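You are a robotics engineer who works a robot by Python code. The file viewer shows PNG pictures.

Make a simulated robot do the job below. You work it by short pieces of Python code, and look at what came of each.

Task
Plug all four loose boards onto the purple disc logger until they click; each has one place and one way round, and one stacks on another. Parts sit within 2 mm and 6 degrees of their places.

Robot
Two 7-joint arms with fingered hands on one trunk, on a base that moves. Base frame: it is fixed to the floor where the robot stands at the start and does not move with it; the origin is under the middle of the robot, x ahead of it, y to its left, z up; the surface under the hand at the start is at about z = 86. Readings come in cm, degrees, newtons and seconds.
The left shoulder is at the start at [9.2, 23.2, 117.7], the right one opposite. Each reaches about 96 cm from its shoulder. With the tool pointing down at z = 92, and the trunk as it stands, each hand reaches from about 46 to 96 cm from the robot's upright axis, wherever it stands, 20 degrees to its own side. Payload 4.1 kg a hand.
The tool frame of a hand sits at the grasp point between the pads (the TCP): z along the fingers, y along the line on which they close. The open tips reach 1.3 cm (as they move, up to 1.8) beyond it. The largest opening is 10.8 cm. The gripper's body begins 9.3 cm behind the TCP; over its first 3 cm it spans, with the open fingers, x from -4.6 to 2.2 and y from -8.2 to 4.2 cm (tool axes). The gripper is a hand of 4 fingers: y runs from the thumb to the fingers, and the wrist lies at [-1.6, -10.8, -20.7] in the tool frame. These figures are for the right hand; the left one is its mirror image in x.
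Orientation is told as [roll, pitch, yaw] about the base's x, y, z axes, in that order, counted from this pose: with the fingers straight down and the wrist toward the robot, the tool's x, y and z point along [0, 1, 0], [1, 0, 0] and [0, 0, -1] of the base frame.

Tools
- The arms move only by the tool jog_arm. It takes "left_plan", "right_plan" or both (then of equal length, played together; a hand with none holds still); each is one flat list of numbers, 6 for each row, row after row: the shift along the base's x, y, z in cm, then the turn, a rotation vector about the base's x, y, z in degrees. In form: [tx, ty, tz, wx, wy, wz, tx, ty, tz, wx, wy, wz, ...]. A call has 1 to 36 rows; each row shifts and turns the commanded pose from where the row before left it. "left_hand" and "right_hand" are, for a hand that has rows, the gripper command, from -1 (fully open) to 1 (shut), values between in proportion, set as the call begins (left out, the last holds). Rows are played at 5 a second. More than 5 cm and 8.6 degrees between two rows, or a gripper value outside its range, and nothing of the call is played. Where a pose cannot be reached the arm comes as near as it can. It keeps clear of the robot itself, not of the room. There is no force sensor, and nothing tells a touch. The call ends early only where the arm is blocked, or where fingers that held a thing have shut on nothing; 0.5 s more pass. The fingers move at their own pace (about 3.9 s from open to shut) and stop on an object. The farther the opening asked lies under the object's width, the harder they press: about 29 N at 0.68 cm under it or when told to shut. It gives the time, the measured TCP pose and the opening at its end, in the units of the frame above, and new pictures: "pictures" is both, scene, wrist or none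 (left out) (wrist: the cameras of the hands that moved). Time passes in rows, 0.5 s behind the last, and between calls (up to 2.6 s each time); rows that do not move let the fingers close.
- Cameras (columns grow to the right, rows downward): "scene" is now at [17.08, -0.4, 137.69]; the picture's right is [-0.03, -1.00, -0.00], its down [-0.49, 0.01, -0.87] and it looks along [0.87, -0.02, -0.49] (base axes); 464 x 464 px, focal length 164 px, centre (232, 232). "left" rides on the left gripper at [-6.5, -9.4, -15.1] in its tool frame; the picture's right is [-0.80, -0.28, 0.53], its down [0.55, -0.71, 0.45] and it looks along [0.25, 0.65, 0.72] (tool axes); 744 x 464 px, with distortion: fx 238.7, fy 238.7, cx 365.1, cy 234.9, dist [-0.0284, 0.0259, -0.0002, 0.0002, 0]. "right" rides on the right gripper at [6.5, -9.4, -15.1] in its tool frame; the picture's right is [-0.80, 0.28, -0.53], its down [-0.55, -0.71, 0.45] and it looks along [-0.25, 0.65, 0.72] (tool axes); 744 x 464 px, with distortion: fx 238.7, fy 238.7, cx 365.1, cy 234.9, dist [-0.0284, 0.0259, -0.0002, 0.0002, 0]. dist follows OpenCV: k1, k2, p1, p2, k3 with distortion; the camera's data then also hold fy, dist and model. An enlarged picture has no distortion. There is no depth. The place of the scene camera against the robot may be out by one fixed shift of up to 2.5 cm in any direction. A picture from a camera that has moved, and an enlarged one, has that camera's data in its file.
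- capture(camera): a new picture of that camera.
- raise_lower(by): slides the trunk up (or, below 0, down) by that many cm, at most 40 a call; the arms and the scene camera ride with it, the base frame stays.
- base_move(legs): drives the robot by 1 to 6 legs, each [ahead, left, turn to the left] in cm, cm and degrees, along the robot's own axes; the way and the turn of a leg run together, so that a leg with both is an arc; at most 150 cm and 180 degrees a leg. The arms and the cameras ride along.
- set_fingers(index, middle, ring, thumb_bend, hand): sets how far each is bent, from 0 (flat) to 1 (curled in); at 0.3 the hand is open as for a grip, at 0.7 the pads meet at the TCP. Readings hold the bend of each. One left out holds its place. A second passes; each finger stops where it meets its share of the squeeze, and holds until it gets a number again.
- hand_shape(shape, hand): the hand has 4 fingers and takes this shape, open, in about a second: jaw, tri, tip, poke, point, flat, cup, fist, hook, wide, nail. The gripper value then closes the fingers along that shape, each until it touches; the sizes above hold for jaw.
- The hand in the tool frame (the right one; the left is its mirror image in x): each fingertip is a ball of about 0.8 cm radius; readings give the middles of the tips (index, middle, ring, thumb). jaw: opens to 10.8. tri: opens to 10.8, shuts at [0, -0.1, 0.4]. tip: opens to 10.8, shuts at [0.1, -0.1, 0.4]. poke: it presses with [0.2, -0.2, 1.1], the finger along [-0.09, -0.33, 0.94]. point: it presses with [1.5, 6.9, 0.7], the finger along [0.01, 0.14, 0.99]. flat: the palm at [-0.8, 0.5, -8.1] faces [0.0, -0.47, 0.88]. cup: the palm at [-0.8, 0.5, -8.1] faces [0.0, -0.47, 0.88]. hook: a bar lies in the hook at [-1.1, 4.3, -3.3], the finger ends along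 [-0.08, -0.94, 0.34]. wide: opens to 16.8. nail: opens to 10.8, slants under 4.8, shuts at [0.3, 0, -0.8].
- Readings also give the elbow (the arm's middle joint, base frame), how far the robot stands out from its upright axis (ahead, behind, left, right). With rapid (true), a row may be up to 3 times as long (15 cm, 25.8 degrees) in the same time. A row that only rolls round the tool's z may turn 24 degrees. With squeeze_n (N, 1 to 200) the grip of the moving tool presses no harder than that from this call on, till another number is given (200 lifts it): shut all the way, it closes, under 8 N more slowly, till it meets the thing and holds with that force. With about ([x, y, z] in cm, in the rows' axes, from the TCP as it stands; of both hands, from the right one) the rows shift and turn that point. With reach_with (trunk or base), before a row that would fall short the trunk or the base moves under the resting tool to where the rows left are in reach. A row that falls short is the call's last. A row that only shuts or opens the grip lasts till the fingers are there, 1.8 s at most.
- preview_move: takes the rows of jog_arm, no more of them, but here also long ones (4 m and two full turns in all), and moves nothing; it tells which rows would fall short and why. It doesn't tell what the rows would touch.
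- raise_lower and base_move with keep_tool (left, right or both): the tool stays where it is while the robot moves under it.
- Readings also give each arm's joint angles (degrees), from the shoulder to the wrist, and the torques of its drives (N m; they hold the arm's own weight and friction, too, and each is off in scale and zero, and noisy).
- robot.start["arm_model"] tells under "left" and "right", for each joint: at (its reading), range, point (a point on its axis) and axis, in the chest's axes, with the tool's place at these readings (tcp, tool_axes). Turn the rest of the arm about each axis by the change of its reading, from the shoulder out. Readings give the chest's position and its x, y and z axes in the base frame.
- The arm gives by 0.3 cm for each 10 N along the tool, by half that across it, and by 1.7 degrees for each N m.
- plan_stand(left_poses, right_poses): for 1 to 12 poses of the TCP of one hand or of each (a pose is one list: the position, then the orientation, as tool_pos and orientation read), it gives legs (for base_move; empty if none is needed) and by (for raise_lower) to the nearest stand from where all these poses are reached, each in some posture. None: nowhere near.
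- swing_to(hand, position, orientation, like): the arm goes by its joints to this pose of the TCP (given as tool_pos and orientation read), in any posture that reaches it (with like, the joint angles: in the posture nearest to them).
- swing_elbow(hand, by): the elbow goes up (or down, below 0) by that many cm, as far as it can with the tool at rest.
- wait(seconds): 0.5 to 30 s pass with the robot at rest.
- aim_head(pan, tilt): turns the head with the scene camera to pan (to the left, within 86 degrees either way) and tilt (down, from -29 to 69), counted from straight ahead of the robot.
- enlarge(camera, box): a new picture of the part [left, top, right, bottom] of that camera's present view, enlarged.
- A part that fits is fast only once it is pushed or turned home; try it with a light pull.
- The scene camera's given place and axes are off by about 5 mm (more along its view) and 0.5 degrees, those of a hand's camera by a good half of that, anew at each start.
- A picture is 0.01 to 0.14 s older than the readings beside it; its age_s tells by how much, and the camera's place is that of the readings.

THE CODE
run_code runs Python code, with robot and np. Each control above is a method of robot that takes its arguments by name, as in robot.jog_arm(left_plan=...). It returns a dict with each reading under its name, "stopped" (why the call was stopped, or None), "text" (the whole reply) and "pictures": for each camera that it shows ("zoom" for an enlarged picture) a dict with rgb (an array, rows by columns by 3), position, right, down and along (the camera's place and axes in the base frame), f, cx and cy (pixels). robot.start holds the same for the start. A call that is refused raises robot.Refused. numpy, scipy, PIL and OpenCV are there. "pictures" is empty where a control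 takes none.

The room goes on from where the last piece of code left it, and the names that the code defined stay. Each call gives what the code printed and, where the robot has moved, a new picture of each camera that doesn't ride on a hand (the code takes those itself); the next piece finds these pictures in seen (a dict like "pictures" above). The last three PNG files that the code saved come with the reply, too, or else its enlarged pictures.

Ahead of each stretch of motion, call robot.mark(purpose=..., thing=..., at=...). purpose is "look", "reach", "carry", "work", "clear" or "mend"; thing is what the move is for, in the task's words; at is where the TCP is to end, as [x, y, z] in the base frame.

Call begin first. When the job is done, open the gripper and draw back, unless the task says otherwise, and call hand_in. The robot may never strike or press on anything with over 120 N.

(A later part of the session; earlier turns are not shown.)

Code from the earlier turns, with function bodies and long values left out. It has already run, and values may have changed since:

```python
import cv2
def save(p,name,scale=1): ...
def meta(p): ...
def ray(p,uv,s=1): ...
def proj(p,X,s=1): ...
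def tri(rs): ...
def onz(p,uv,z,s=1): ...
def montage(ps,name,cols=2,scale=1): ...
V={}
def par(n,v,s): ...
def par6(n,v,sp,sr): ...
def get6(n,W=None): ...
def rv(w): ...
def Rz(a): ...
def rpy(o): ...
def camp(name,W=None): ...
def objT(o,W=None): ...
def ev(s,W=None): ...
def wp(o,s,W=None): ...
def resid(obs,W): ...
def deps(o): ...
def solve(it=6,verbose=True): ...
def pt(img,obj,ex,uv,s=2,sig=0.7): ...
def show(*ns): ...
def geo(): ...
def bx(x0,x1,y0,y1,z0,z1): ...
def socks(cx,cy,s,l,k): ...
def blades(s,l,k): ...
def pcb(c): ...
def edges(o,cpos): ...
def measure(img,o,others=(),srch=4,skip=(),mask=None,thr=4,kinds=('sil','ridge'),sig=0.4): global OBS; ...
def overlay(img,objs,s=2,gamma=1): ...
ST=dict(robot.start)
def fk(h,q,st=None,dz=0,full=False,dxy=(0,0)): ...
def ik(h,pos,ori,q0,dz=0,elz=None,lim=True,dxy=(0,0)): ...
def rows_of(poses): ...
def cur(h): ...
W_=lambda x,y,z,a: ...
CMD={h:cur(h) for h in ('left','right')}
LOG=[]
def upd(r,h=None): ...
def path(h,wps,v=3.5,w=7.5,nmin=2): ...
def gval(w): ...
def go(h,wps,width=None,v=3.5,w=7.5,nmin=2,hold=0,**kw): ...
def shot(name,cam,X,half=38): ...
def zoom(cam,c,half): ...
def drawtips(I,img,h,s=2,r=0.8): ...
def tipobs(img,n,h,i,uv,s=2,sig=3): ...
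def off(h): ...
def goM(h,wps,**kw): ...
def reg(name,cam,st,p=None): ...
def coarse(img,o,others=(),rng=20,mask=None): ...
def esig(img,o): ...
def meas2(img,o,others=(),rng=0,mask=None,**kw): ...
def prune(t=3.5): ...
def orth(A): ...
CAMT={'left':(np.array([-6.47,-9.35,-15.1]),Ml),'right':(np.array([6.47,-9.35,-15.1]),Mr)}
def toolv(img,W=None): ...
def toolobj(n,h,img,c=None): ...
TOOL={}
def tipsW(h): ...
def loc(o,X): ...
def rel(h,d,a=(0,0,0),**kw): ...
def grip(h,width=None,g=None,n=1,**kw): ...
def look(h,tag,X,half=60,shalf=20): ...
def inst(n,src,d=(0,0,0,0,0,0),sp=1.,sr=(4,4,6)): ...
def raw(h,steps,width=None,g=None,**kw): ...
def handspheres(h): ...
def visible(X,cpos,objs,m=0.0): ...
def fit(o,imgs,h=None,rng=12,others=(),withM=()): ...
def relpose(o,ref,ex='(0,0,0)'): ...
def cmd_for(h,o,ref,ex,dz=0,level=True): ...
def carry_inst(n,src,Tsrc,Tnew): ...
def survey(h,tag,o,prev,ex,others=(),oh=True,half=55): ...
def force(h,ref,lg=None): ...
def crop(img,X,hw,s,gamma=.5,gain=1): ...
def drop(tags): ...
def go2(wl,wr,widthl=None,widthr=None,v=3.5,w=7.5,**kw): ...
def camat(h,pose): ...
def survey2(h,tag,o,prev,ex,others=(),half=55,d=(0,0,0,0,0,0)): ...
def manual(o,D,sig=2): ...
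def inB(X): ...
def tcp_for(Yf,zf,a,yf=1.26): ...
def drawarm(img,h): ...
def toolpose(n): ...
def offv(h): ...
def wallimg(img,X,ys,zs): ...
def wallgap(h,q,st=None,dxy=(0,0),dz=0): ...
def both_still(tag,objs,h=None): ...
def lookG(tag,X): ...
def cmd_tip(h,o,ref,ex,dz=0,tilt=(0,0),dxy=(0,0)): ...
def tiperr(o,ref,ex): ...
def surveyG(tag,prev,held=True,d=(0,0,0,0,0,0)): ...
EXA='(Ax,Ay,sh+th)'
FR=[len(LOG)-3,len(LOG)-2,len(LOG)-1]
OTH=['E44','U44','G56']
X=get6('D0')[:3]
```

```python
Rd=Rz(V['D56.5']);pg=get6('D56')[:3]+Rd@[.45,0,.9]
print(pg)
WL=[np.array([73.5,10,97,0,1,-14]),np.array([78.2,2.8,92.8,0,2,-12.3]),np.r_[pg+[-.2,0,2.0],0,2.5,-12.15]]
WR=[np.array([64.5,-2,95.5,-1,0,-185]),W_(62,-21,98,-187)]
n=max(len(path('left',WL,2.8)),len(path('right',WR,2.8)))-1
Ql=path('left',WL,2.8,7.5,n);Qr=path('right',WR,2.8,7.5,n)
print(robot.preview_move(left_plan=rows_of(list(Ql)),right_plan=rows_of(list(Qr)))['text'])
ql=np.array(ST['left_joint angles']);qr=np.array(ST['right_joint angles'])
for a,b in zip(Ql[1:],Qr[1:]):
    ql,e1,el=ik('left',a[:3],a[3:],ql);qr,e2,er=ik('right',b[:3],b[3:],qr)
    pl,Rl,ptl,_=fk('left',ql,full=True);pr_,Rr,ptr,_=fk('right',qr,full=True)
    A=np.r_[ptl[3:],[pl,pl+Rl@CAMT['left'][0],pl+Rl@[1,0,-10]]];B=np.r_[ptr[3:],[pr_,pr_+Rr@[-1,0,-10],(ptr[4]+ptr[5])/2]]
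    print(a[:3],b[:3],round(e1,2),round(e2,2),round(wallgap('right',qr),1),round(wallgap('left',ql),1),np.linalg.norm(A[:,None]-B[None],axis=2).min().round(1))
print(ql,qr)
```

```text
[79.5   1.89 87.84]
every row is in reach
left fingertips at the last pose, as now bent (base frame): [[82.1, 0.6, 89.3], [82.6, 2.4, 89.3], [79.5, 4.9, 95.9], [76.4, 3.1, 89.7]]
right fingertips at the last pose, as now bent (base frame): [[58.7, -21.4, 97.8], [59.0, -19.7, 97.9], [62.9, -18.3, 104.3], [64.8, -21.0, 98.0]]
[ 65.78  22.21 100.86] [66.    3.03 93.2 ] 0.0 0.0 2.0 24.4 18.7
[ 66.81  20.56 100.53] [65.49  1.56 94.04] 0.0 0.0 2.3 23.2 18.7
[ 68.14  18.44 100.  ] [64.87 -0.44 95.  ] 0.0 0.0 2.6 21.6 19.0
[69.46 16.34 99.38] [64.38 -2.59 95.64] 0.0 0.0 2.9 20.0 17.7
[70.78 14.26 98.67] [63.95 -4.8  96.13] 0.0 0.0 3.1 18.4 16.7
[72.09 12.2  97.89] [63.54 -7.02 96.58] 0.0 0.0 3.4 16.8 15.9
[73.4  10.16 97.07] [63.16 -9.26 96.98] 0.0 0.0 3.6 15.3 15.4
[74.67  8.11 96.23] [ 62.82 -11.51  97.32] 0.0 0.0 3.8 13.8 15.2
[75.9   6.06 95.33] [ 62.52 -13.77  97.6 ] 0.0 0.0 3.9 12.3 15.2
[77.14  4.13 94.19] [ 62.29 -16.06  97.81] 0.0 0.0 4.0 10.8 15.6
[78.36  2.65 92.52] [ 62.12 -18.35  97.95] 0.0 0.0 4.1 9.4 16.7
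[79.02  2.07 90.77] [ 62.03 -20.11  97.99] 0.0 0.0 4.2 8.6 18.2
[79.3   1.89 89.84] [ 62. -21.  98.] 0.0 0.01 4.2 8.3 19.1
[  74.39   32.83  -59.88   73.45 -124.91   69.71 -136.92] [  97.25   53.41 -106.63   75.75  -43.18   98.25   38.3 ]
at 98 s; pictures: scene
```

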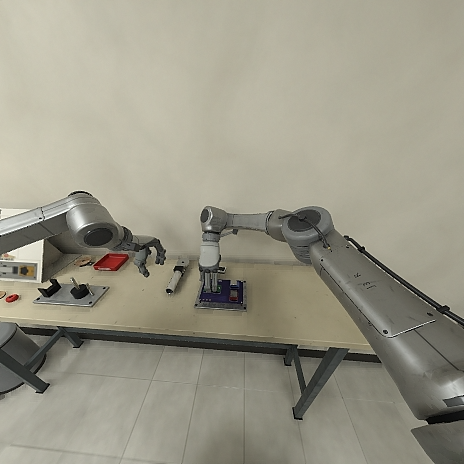

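```python
robot.mark(purpose='reach',thing='display board',at=[float(x) for x in pg])
WR=[np.array([63.5,-2,95.5,-1,0,-185]),W_(61.8,-21,98,-187)]
r=go2(WL,WR,v=2.8);FL=[len(LOG)-1]
print(wallgap('right',ST['right_joint angles']))
X=get6('D56')[:3]
look('left',57,X,65,16);shot('L57M','left',get6('M')[:3]+[3,0,0],110);shot('S57M','scene',get6('M')[:3],34)
fit('D56',['L57','S57'],'left',others=OTH,withM=['L57M','S57M'])
print('off',offv('left'));print('tips in D',loc('D56',tipsW('left'))[[0,1,3]]);print(relpose('T57','D56'))
save(drawtips(overlay('L57',['D56'],gamma=.7),'L57','left'),'o0.png');save(drawtips(overlay('S57',['D56'],gamma=.7),'S57','left'),'o1.png')
I=robot.capture(camera='right')['pictures']['right']['rgb'];save(cv2.resize(np.asarray(I),None,fx=2,fy=2,interpolation=cv2.INTER_CUBIC),'o2.png')
```

```text
t 101.9 stopped None | cmd [  61.8  -21.    98.     0.     0.  -187. ] meas [ 61.6  -20.66  98.15   0.     0.   173.2 ] w 4.37
 tips [[0.87, 2.99, 0.56], [-0.95, 2.86, 0.46], [-2.68, -0.76, -5.97], [-0.28, -3.03, 0.3]] bend [0.53, 0.54, 0.95, 0.54]
 q [97.1, 54.1, -105.1, 78.1, -43.8, 97.8, 40.4] tau [26.23, 5.55, 6.39, -2.29, 1.16, 0.59, 0.08] chest [6.69, 0.0, 115.45]
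left [ 79.3    1.89  89.84   0.     2.5  -12.15] [ 79.56   2.35  89.88   0.     2.7  -12.  ] [74.7, 34.1, -60.7, 74.4, -124.0, 69.4, -136.5]
4.904967816870185
[(7, [-1.0, 0.0]), (10, [0.0, 1.0]), (6, [1.0, 0.0]), (6, [0.0, 1.0])]
n 1269 rms 0.54 bad []
D56 [ 79.05   1.98  86.94   0.11   0.09 -12.2 ] +- [0.04 0.03 0.06 0.27 0.31 0.21]

off [0.33 0.55 0.05 0.09 0.13 0.08]
tips in D [[ 3.39 -0.32  2.37]
 [ 3.55  1.5   2.42]
 [-2.64  0.87  2.89]]
[0.46 0.58 2.95 0.   2.52 0.13]
at 102 s; pictures: scene, o0.png, o1.png, o2.png
```

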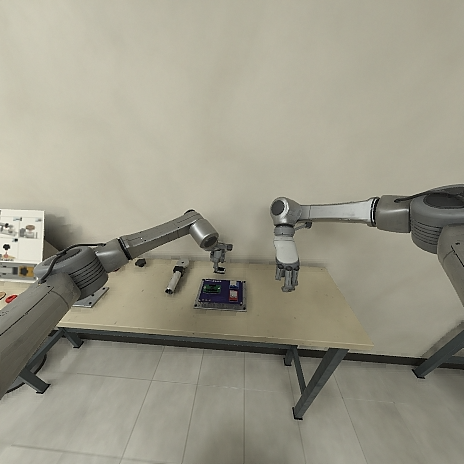

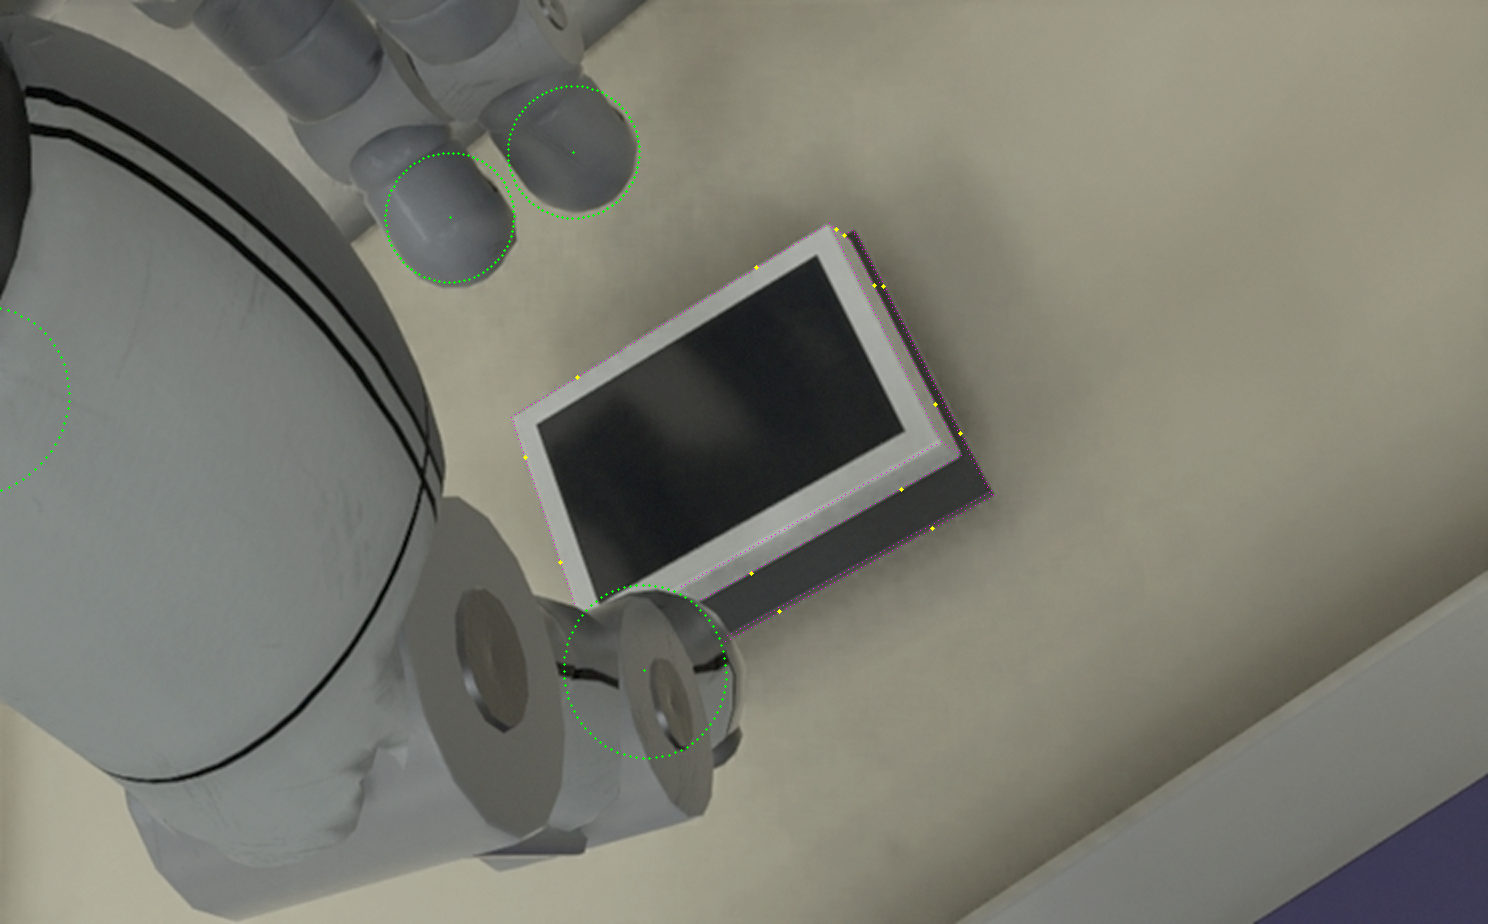

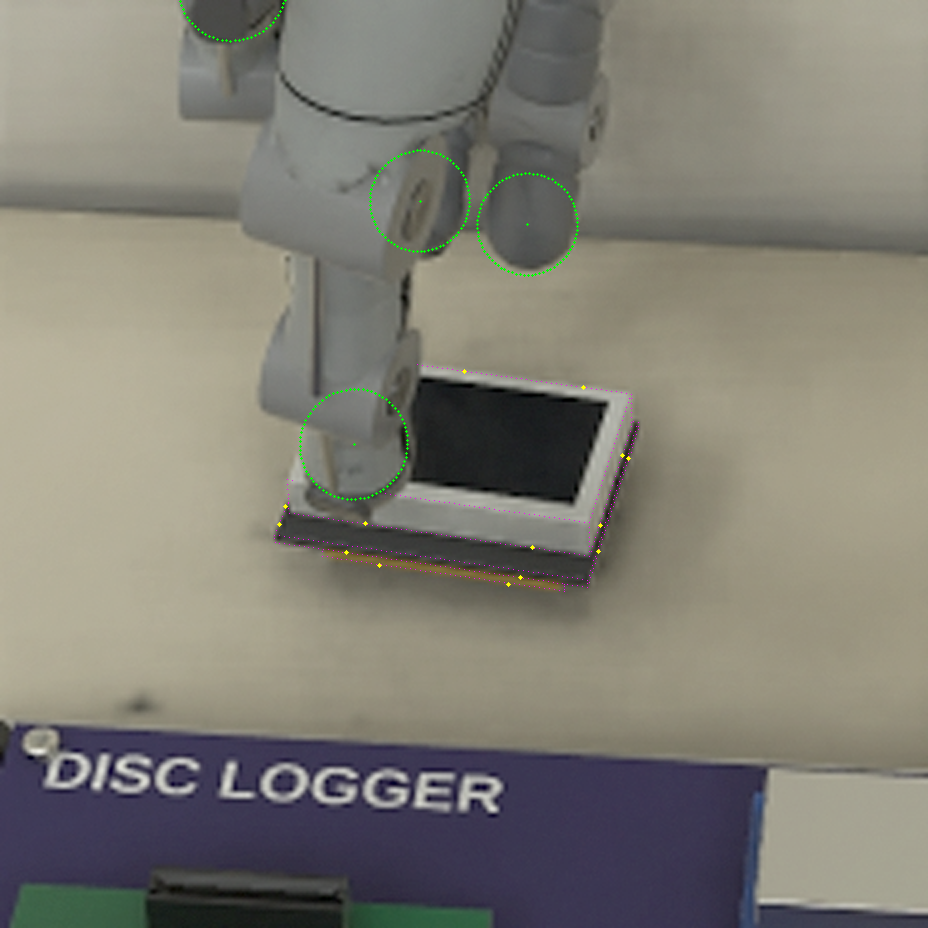

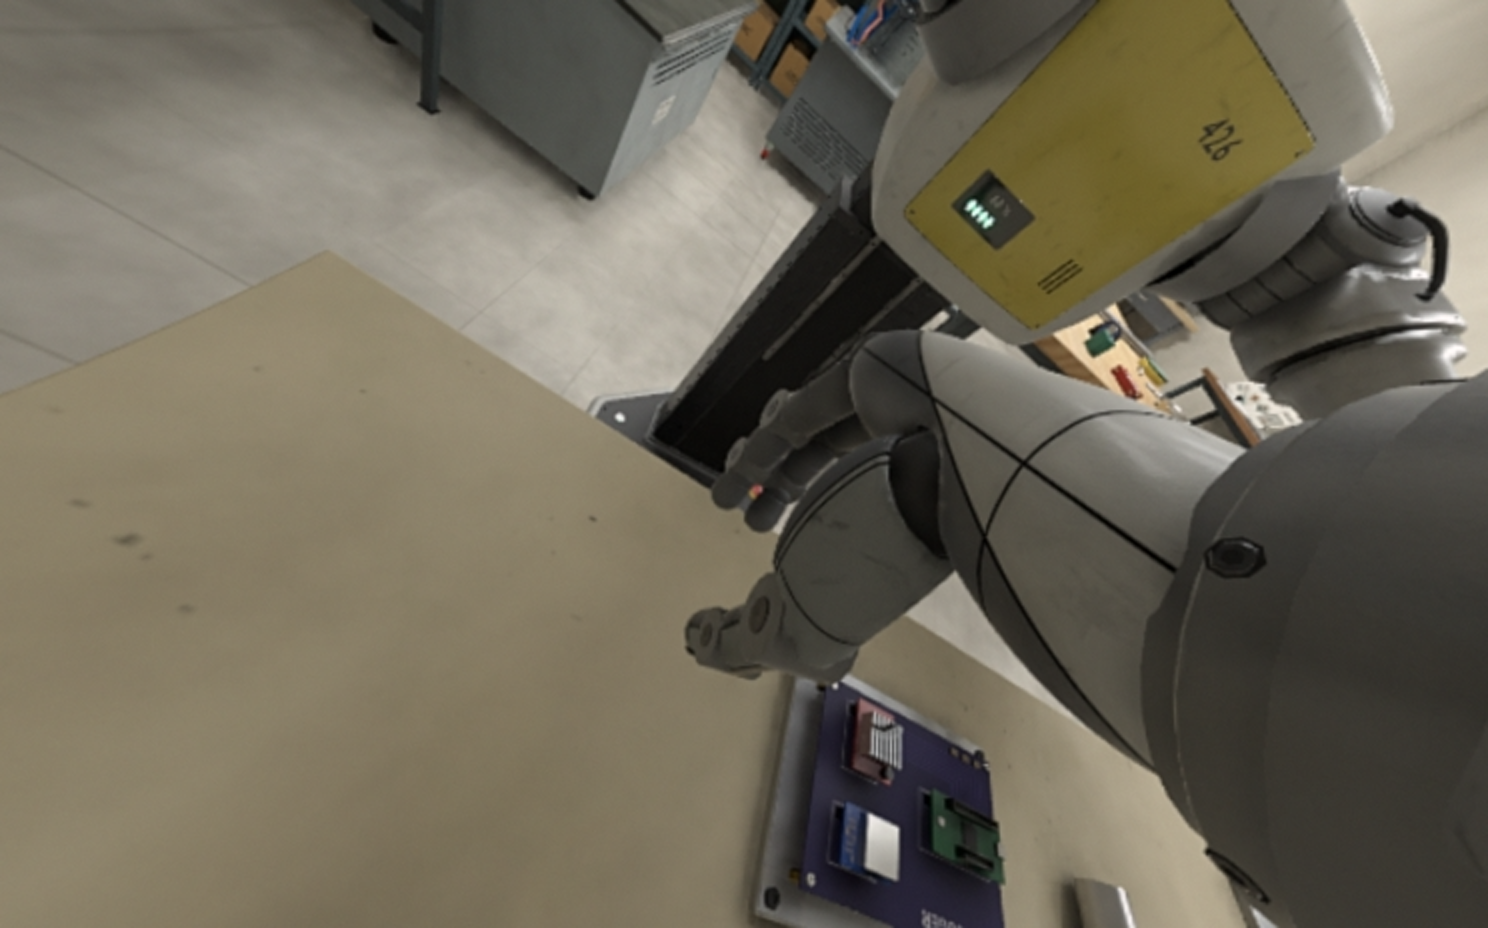

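```python
Rd=Rz(V['D56.5']);d=Rd@np.array([-.01,-.6,-2.06])
c0=CMD['left'].copy()
r=go('left',[c0+np.r_[d*[.8,.8,.4],0,-.7,0],c0+np.r_[d,0,-1.0,-.1]],v=.8,w=3,nmin=4)
print(force('left',FL));FL=[len(LOG)-1]
look('left',58,X,65,16);shot('L58M','left',get6('M')[:3]+[3,0,0],110);shot('S58M','scene',get6('M')[:3],34)
fit('D56',['L58','S58'],'left',others=OTH,withM=['L58M','S58M'])
print('off',offv('left'));print('tips in D',loc('D56',tipsW('left'))[[0,1,3]]);print(relpose('T58','D56'))
save(drawtips(overlay('L58',['D56'],gamma=.7),'L58','left'),'o0.png');save(drawtips(overlay('S58',['D56'],gamma=.7),'S58','left'),'o1.png')
```

```text
t 103.3 stopped None | cmd [ 79.16   1.31  87.78   0.     1.5  -12.25] meas [ 79.45   1.6   87.77   0.     1.6  -12.1 ] w 4.53
 tips [[-0.91, 2.96, 0.45], [0.91, 3.12, 0.39], [2.66, -0.68, -6.05], [0.29, -3.09, 0.2]] bend [0.53, 0.53, 0.95, 0.54]
 q [73.4, 33.0, -61.8, 74.8, -126.5, 67.4, -134.5] tau [27.71, 7.74, 11.48, 2.8, 0.31, -0.39, -0.11] chest [6.69, -0.03, 115.45]
[ 1.06 -0.49 -1.48]
[(3, [-1.0, -1.0]), (10, [0.0, 1.0]), (6, [0.0, 0.0]), (5, [0.0, 0.0])]
n 1294 rms 0.54 bad []
D56 [ 79.05   1.98  86.95   0.07   0.07 -12.21] +- [0.04 0.03 0.06 0.26 0.29 0.19]

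off [ 0.25  0.31 -0.07 -0.02  0.13  0.12]
tips in D [[ 3.38 -1.19  0.23]
 [ 3.54  0.63  0.29]
 [-2.66  0.01  0.65]]
[ 0.43 -0.28  0.76 -0.07  1.54  0.08]
at 103 s; pictures: scene, o0.png, o1.png
```

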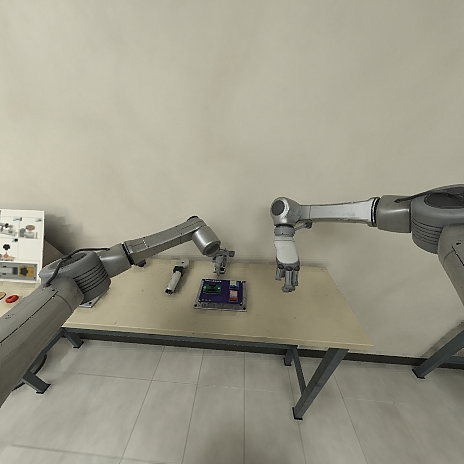

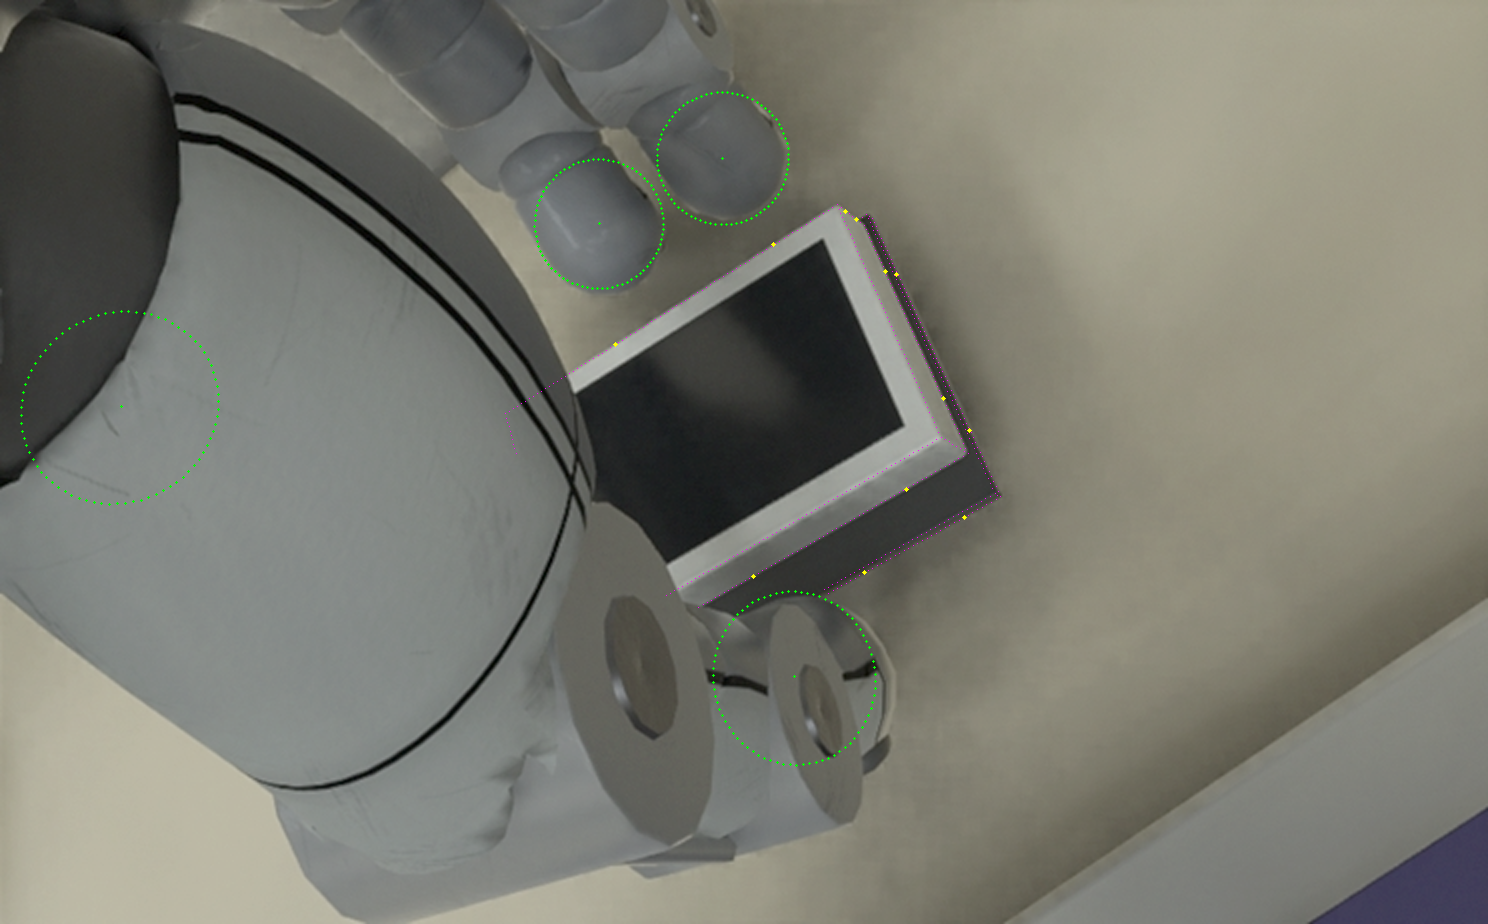

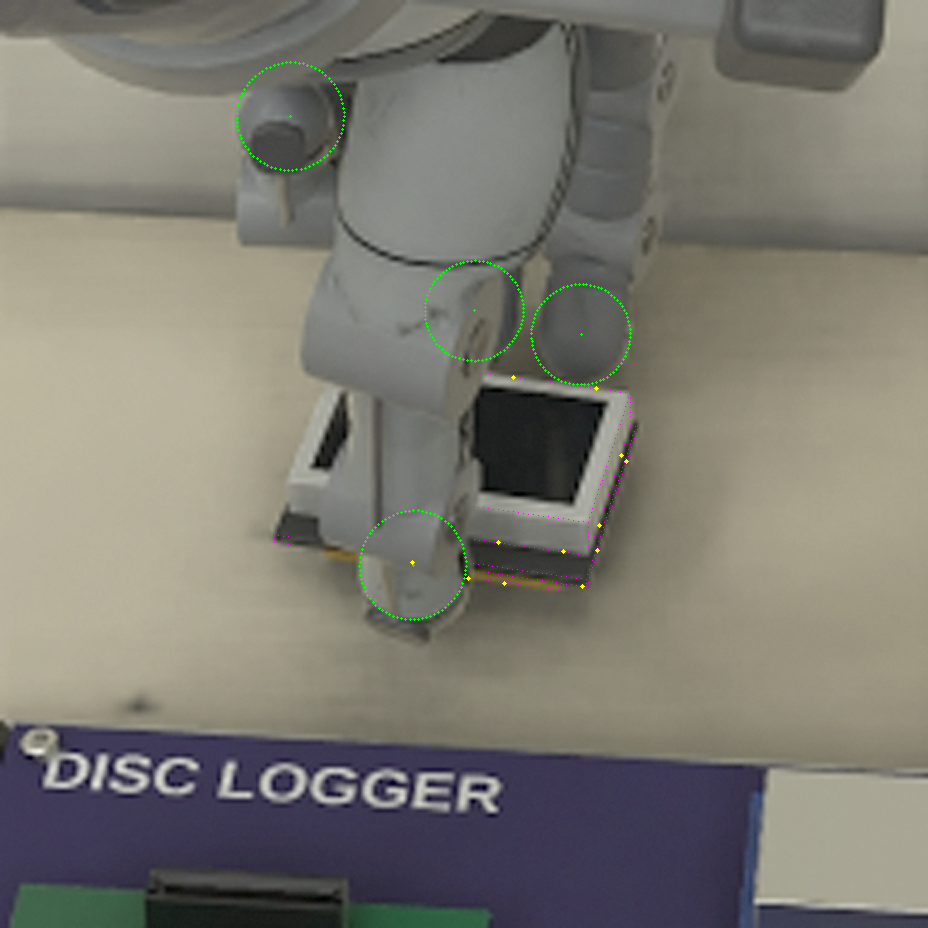

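```python
r=raw('left',[(.03,.15,.19)])
look('left',59,X,65,16);shot('S59M','scene',get6('M')[:3],34)
fit('D56',['L59','S59'],'left',others=OTH,withM=['S59M'])
rp=relpose('T59','D56');print(rp);FL=[len(LOG)-2,len(LOG)-1]
if .87<rp[2]<1.06:
    r=grip('left',g=1,n=2,squeeze_n=8);print(force('left',FL))
    look('left',60,X,65,16);shot('S60M','scene',get6('M')[:3],34)
    inst('D60','D56',sp=.4,sr=3);fit('D60',['L60','S60'],'left',others=OTH,withM=['S60M'])
    print(relpose('D60','D56'),'in hand',relpose('D60','T60'));print('tips in D',loc('D60',tipsW('left'))[[0,1,3]])
    save(drawtips(overlay('L60',['D60'],gamma=.7),'L60','left'),'o0.png');save(drawtips(overlay('S60',['D60'],gamma=.7),'S60','left'),'o1.png')
```

```text
t 103.8 stopped None | cmd [ 79.19   1.46  87.97   0.     1.5  -12.25] meas [ 79.22   1.64  87.97   0.     1.5  -12.1 ] w 4.53
 tips [[-0.91, 2.96, 0.45], [0.91, 3.12, 0.39], [2.66, -0.68, -6.05], [0.29, -3.09, 0.2]] bend [0.53, 0.53, 0.95, 0.54]
 q [72.8, 33.1, -60.4, 75.3, -127.1, 68.2, -135.0] tau [26.87, 7.07, 11.42, 2.54, 0.31, -0.35, -0.11] chest [6.68, -0.02, 115.41]
[(10, [0.0, 1.0]), (6, [2.0, 0.0]), (5, [0.0, 0.0])]
n 1315 rms 0.54 bad []
D56 [ 79.05   1.98  86.95   0.06   0.07 -12.22] +- [0.04 0.03 0.06 0.25 0.28 0.17]

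[ 0.32 -0.19  1.04 -0.1   1.51  0.05]
t 105.9 stopped None | cmd [ 79.19   1.46  87.97   0.     1.5  -12.25] meas [ 79.21   1.64  87.99   0.     1.6  -12.1 ] w 2.41
 tips [[-1.03, 1.97, 0.45], [0.92, 1.99, 0.47], [2.73, -0.61, -6.78], [0.1, -2.17, 0.27]] bend [0.61, 0.61, 1.0, 0.6]
 q [72.8, 33.0, -60.4, 75.2, -127.1, 68.3, -135.0] tau [26.68, 7.93, 10.82, 2.51, 0.34, -0.28, -0.13] chest [6.67, -0.03, 115.42]
[ 0.1  -0.28  0.99]
[(10, [0.0, 1.0]), (6, [4.0, 2.0]), (7, [1.0, 2.0])]
n 1338 rms 0.53 bad []
D60 [ 78.93   1.96  86.97  -0.05  -0.08 -11.72] +- [0.09 0.03 0.1  0.54 0.62 0.38]

[-0.11 -0.04  0.02 -0.07 -0.17  0.51] in hand [-0.37  0.16 -1.06  0.01 -1.76  0.41]
tips in D [[ 2.35 -1.2   0.54]
 [ 2.38  0.75  0.52]
 [-1.77 -0.04  0.85]]
at 106 s; pictures: scene, o0.png, o1.png
```

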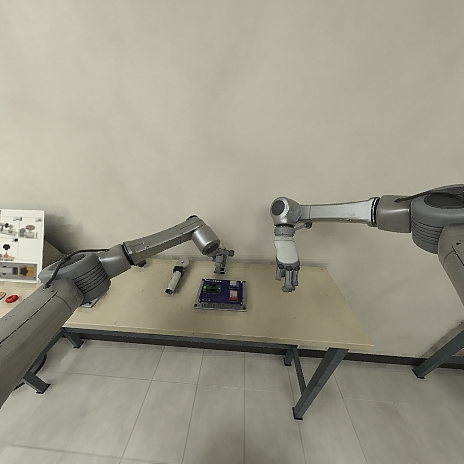

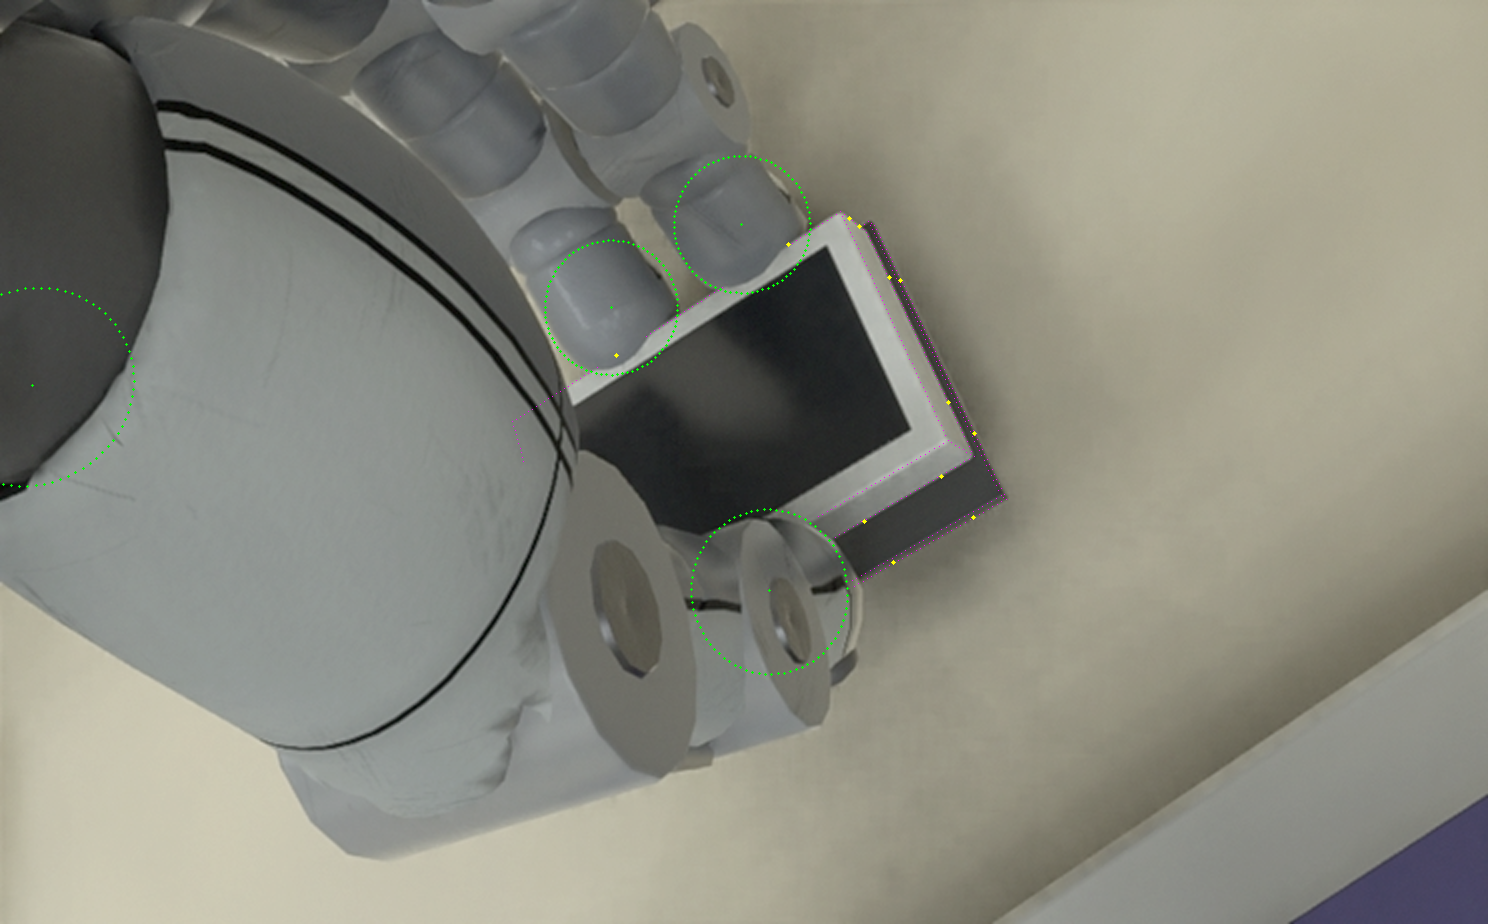

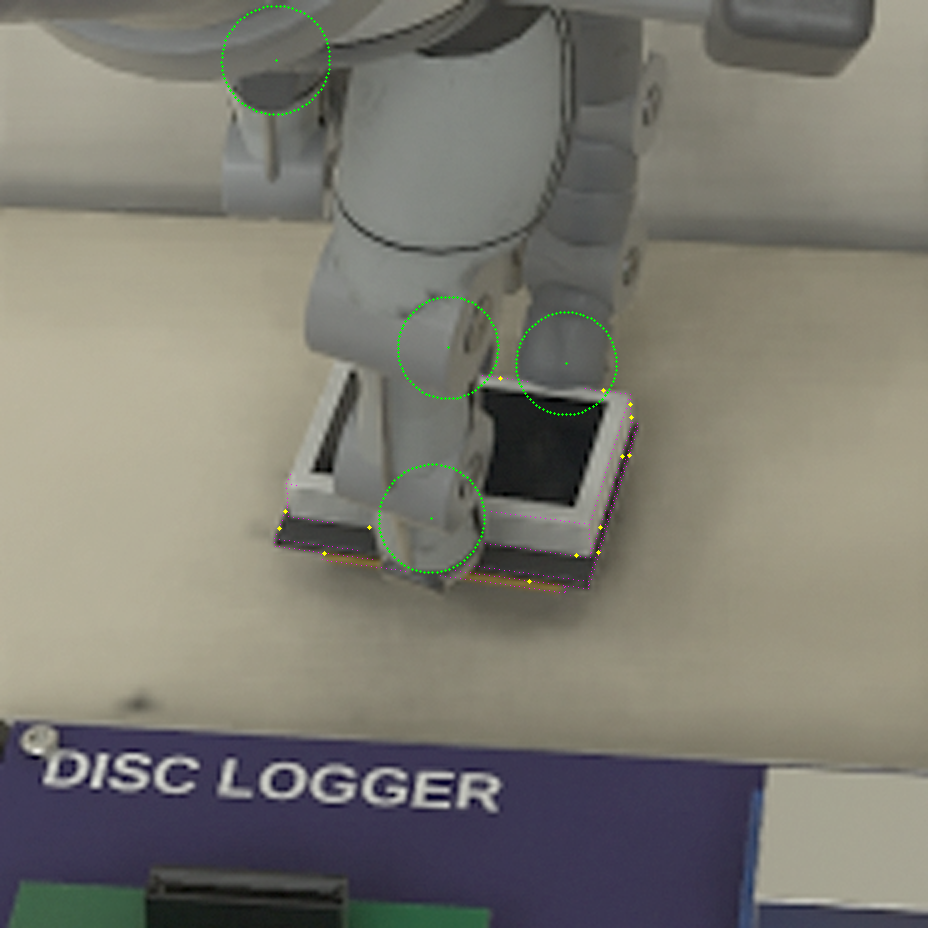

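```python
robot.mark(purpose='carry',thing='display board',at=[67.3,4.2,91.3])
r=raw('left',[(0,0,.2),(-.05,0,.3),(-.05,0,.2)])
look('left',61,X,65,16);shot('S61M','scene',get6('M')[:3],34)
carry_inst('D61','D60','T60','T61');fit('D61',['L61','S61'],'left',others=OTH,withM=['S61M'])
print(relpose('D61','D56'),'in hand',relpose('D60','T60'),relpose('D61','T61'));print('tips in D',loc('D61',tipsW('left'))[[0,1,3]])
save(drawtips(overlay('L61',['D61'],gamma=.7),'L61','left'),'o0.png');save(drawtips(overlay('S61',['D61'],gamma=.7),'S61','left'),'o1.png')
```

```text
t 107.0 stopped None | cmd [ 79.09   1.46  88.67   0.     1.5  -12.25] meas [ 79.29   1.74  88.67   0.     1.6  -12.1 ] w 2.47
 tips [[-1.03, 1.97, 0.45], [0.86, 1.96, 0.36], [2.75, -0.51, -7.09], [0.1, -2.17, 0.27]] bend [0.61, 0.61, 1.0, 0.6]
 q [73.2, 33.4, -60.3, 75.6, -126.7, 68.7, -135.0] tau [27.87, 7.92, 11.22, 2.68, 0.38, -0.42, -0.11] chest [6.68, -0.02, 115.41]
[(10, [0.0, 1.0]), (6, [1.0, 0.0]), (6, [-2.0, 2.0])]
n 1361 rms 0.53 bad []
D61 [ 78.91   2.04  87.56  -0.06  -0.03 -11.78] +- [0.09 0.03 0.1  0.54 0.58 0.4 ]

[-0.15  0.04  0.61 -0.09 -0.12  0.45] in hand [-0.37  0.16 -1.06  0.02 -1.74  0.42] [-0.4   0.16 -1.06 -0.01 -1.68  0.42]
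tips in D [[ 2.38 -1.2   0.54]
 [ 2.38  0.69  0.63]
 [-1.75 -0.04  0.84]]
at 107 s; pictures: scene, o0.png, o1.png
```

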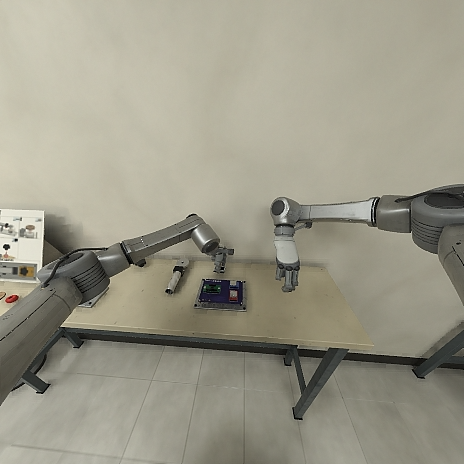

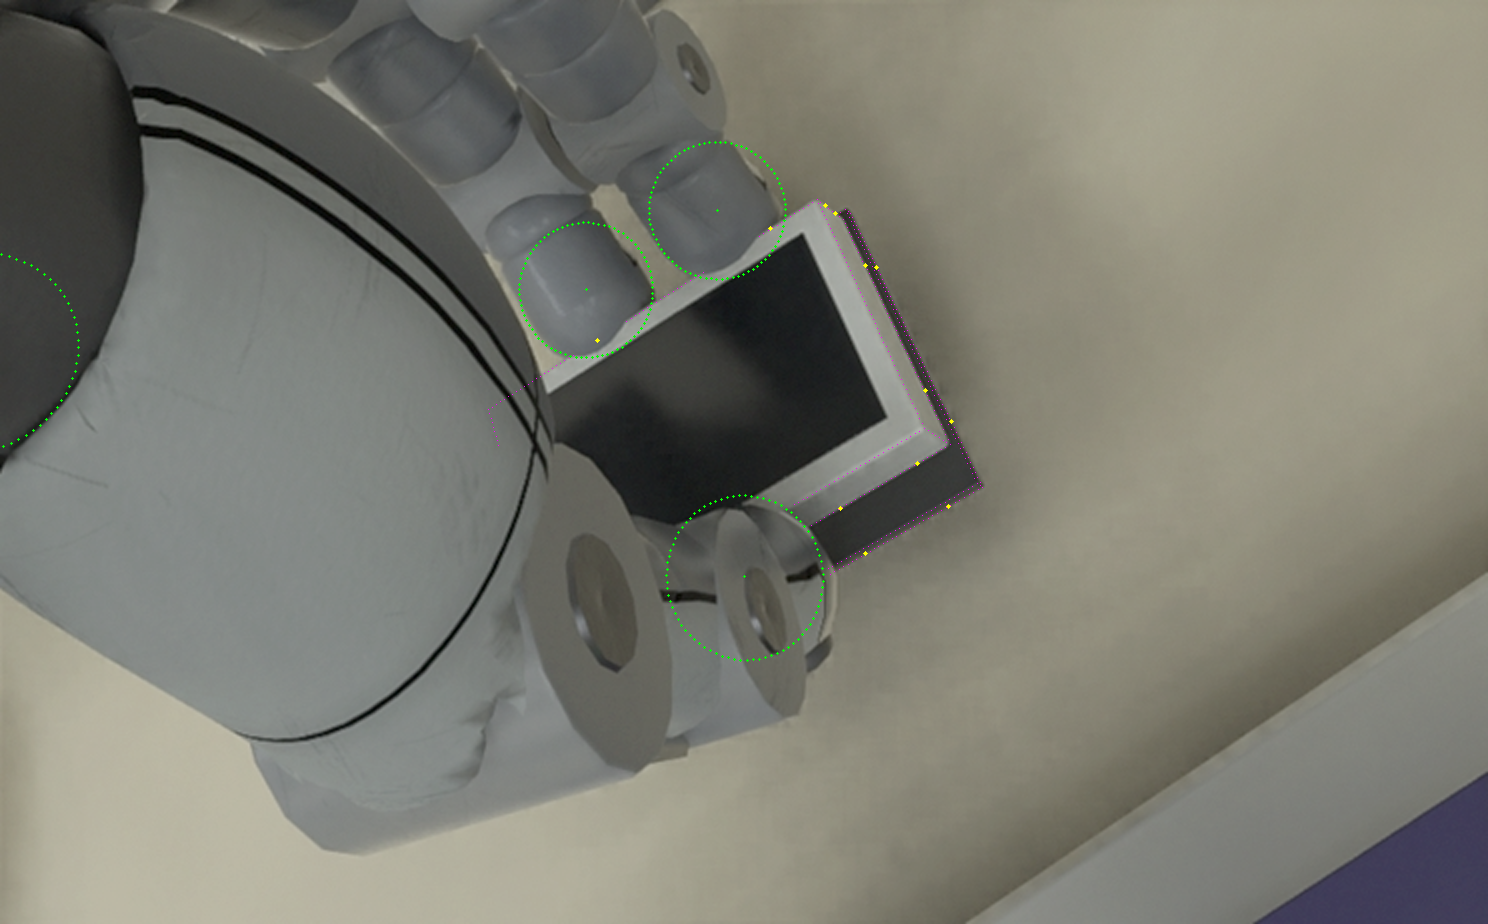

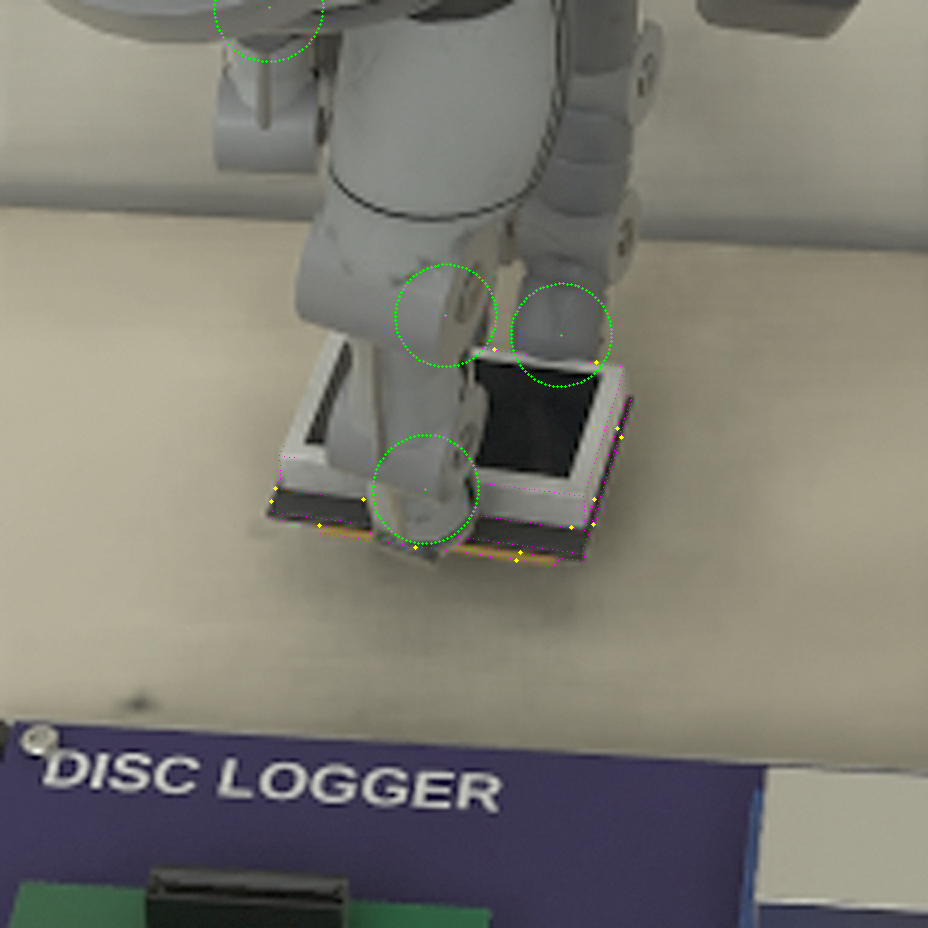

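```python
EXD='(0,0,sh+th)'
def surveyD(tag,prev,held=True,d=(0,0,0,0,0,0),G='G56'):
    X=wp(G,'(0,0,sh+th+0.3)')
    look('left',tag,X,70,17);shot(f'R{tag}','right',X,30);shot(f'R{tag}M','right',get6('M')[:3],85);shot(f'S{tag}M','scene',get6('M')[:3],34);shot(f'L{tag}M','left',get6('M')[:3],110)
    ims=[f'{c}{tag}' for c in 'LSR'];wm=[i+'M' for i in ims]
    if held: carry_inst(f'D{tag}',f'D{prev}',f'T{prev}',f'T{tag}')
    else: inst(f'D{tag}',f'D{prev}',d,sp=.4,sr=3)
    fit(f'D{tag}',ims,'left',withM=wm+ims,others=['E44','U44',G])
    for im in ims: meas2(im,G,['M','E44','U44',f'D{tag}'],rng=0,srch=3,thr=3)
    solve(verbose=False);prune(3);solve();show(f'D{tag}')
    print('in hand',relpose(f'D{tag}',f'T{tag}'));print('tips in D',loc(f'D{tag}',tipsW('left'))[[0,1,3]])
    print('rel',relpose(f'D{tag}',G,EXD),'tip',tiperr(f'D{tag}',G,EXD),'G',relpose(G,'M',EXA))
    for i,im in enumerate(ims): save(overlay(im,[f'D{tag}','M','E44','U44',G],gamma=.7),f'o{i}.png')
tg=cmd_tip('left','D61','G56',EXD,1.6);print(tg)
c0=CMD['left'].copy()
def mixp(f,z): 
    p=c0+(tg-c0)*f;p[2]=z;return p
r=go('left',[mixp(.08,90.6),mixp(.35,92.8),mixp(.72,93.4),tg],v=1.7,w=3);FL=[len(LOG)-1]
drop([57,58,59,55])
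surveyD(62,61)
```

```text
[67.15  3.88 92.74 -0.03  1.15 -5.94]
t 110.2 stopped None | cmd [67.15  3.88 92.74 -0.03  1.15 -5.94] meas [67.31  4.24 92.7   0.    1.3  -5.8 ] w 2.47
 tips [[-1.03, 1.97, 0.45], [0.86, 1.96, 0.36], [2.75, -0.51, -7.09], [0.1, -2.17, 0.27]] bend [0.61, 0.61, 1.0, 0.6]
 q [73.0, 42.9, -59.6, 105.0, -128.3, 85.0, -112.6] tau [24.48, 7.64, 11.23, 1.44, -0.01, -0.15, -0.08] chest [6.68, -0.08, 115.28]
[(10, [2.0, 2.0]), (10, [0.0, 1.0]), (17, [2.0, -3.0]), (6, [-1.0, 5.0]), (6, [-2.0, 2.0]), (7, [3.0, -10.0]), (4, [-5.0, 5.0]), (8, [-4.0, 0.0]), (10, [2.0, -3.0])]
n 1287 rms 0.54 bad []
D62 [66.86  4.49 91.66 -0.06 -0.91 -5.47] +- [0.03 0.03 0.06 0.19 0.28 0.19]

n 1308 rms 0.54 bad []
D62 [66.86  4.5  91.65 -0.05 -0.91 -5.46] +- [0.03 0.03 0.06 0.19 0.28 0.19]

in hand [-0.41  0.15 -1.04  0.1  -2.21  0.43]
tips in D [[ 2.39 -1.2   0.5 ]
 [ 2.4   0.69  0.59]
 [-1.73 -0.04  0.84]]
rel [-0.1   0.08  1.62  0.06 -0.51 -0.04] tip [-0.09  0.08  1.62  0.06 -0.51 -0.04] G [ 0.   -0.02  0.18 -0.03 -0.4  -0.03]
at 110 s; pictures: scene, o0.png, o1.png, o2.png
```

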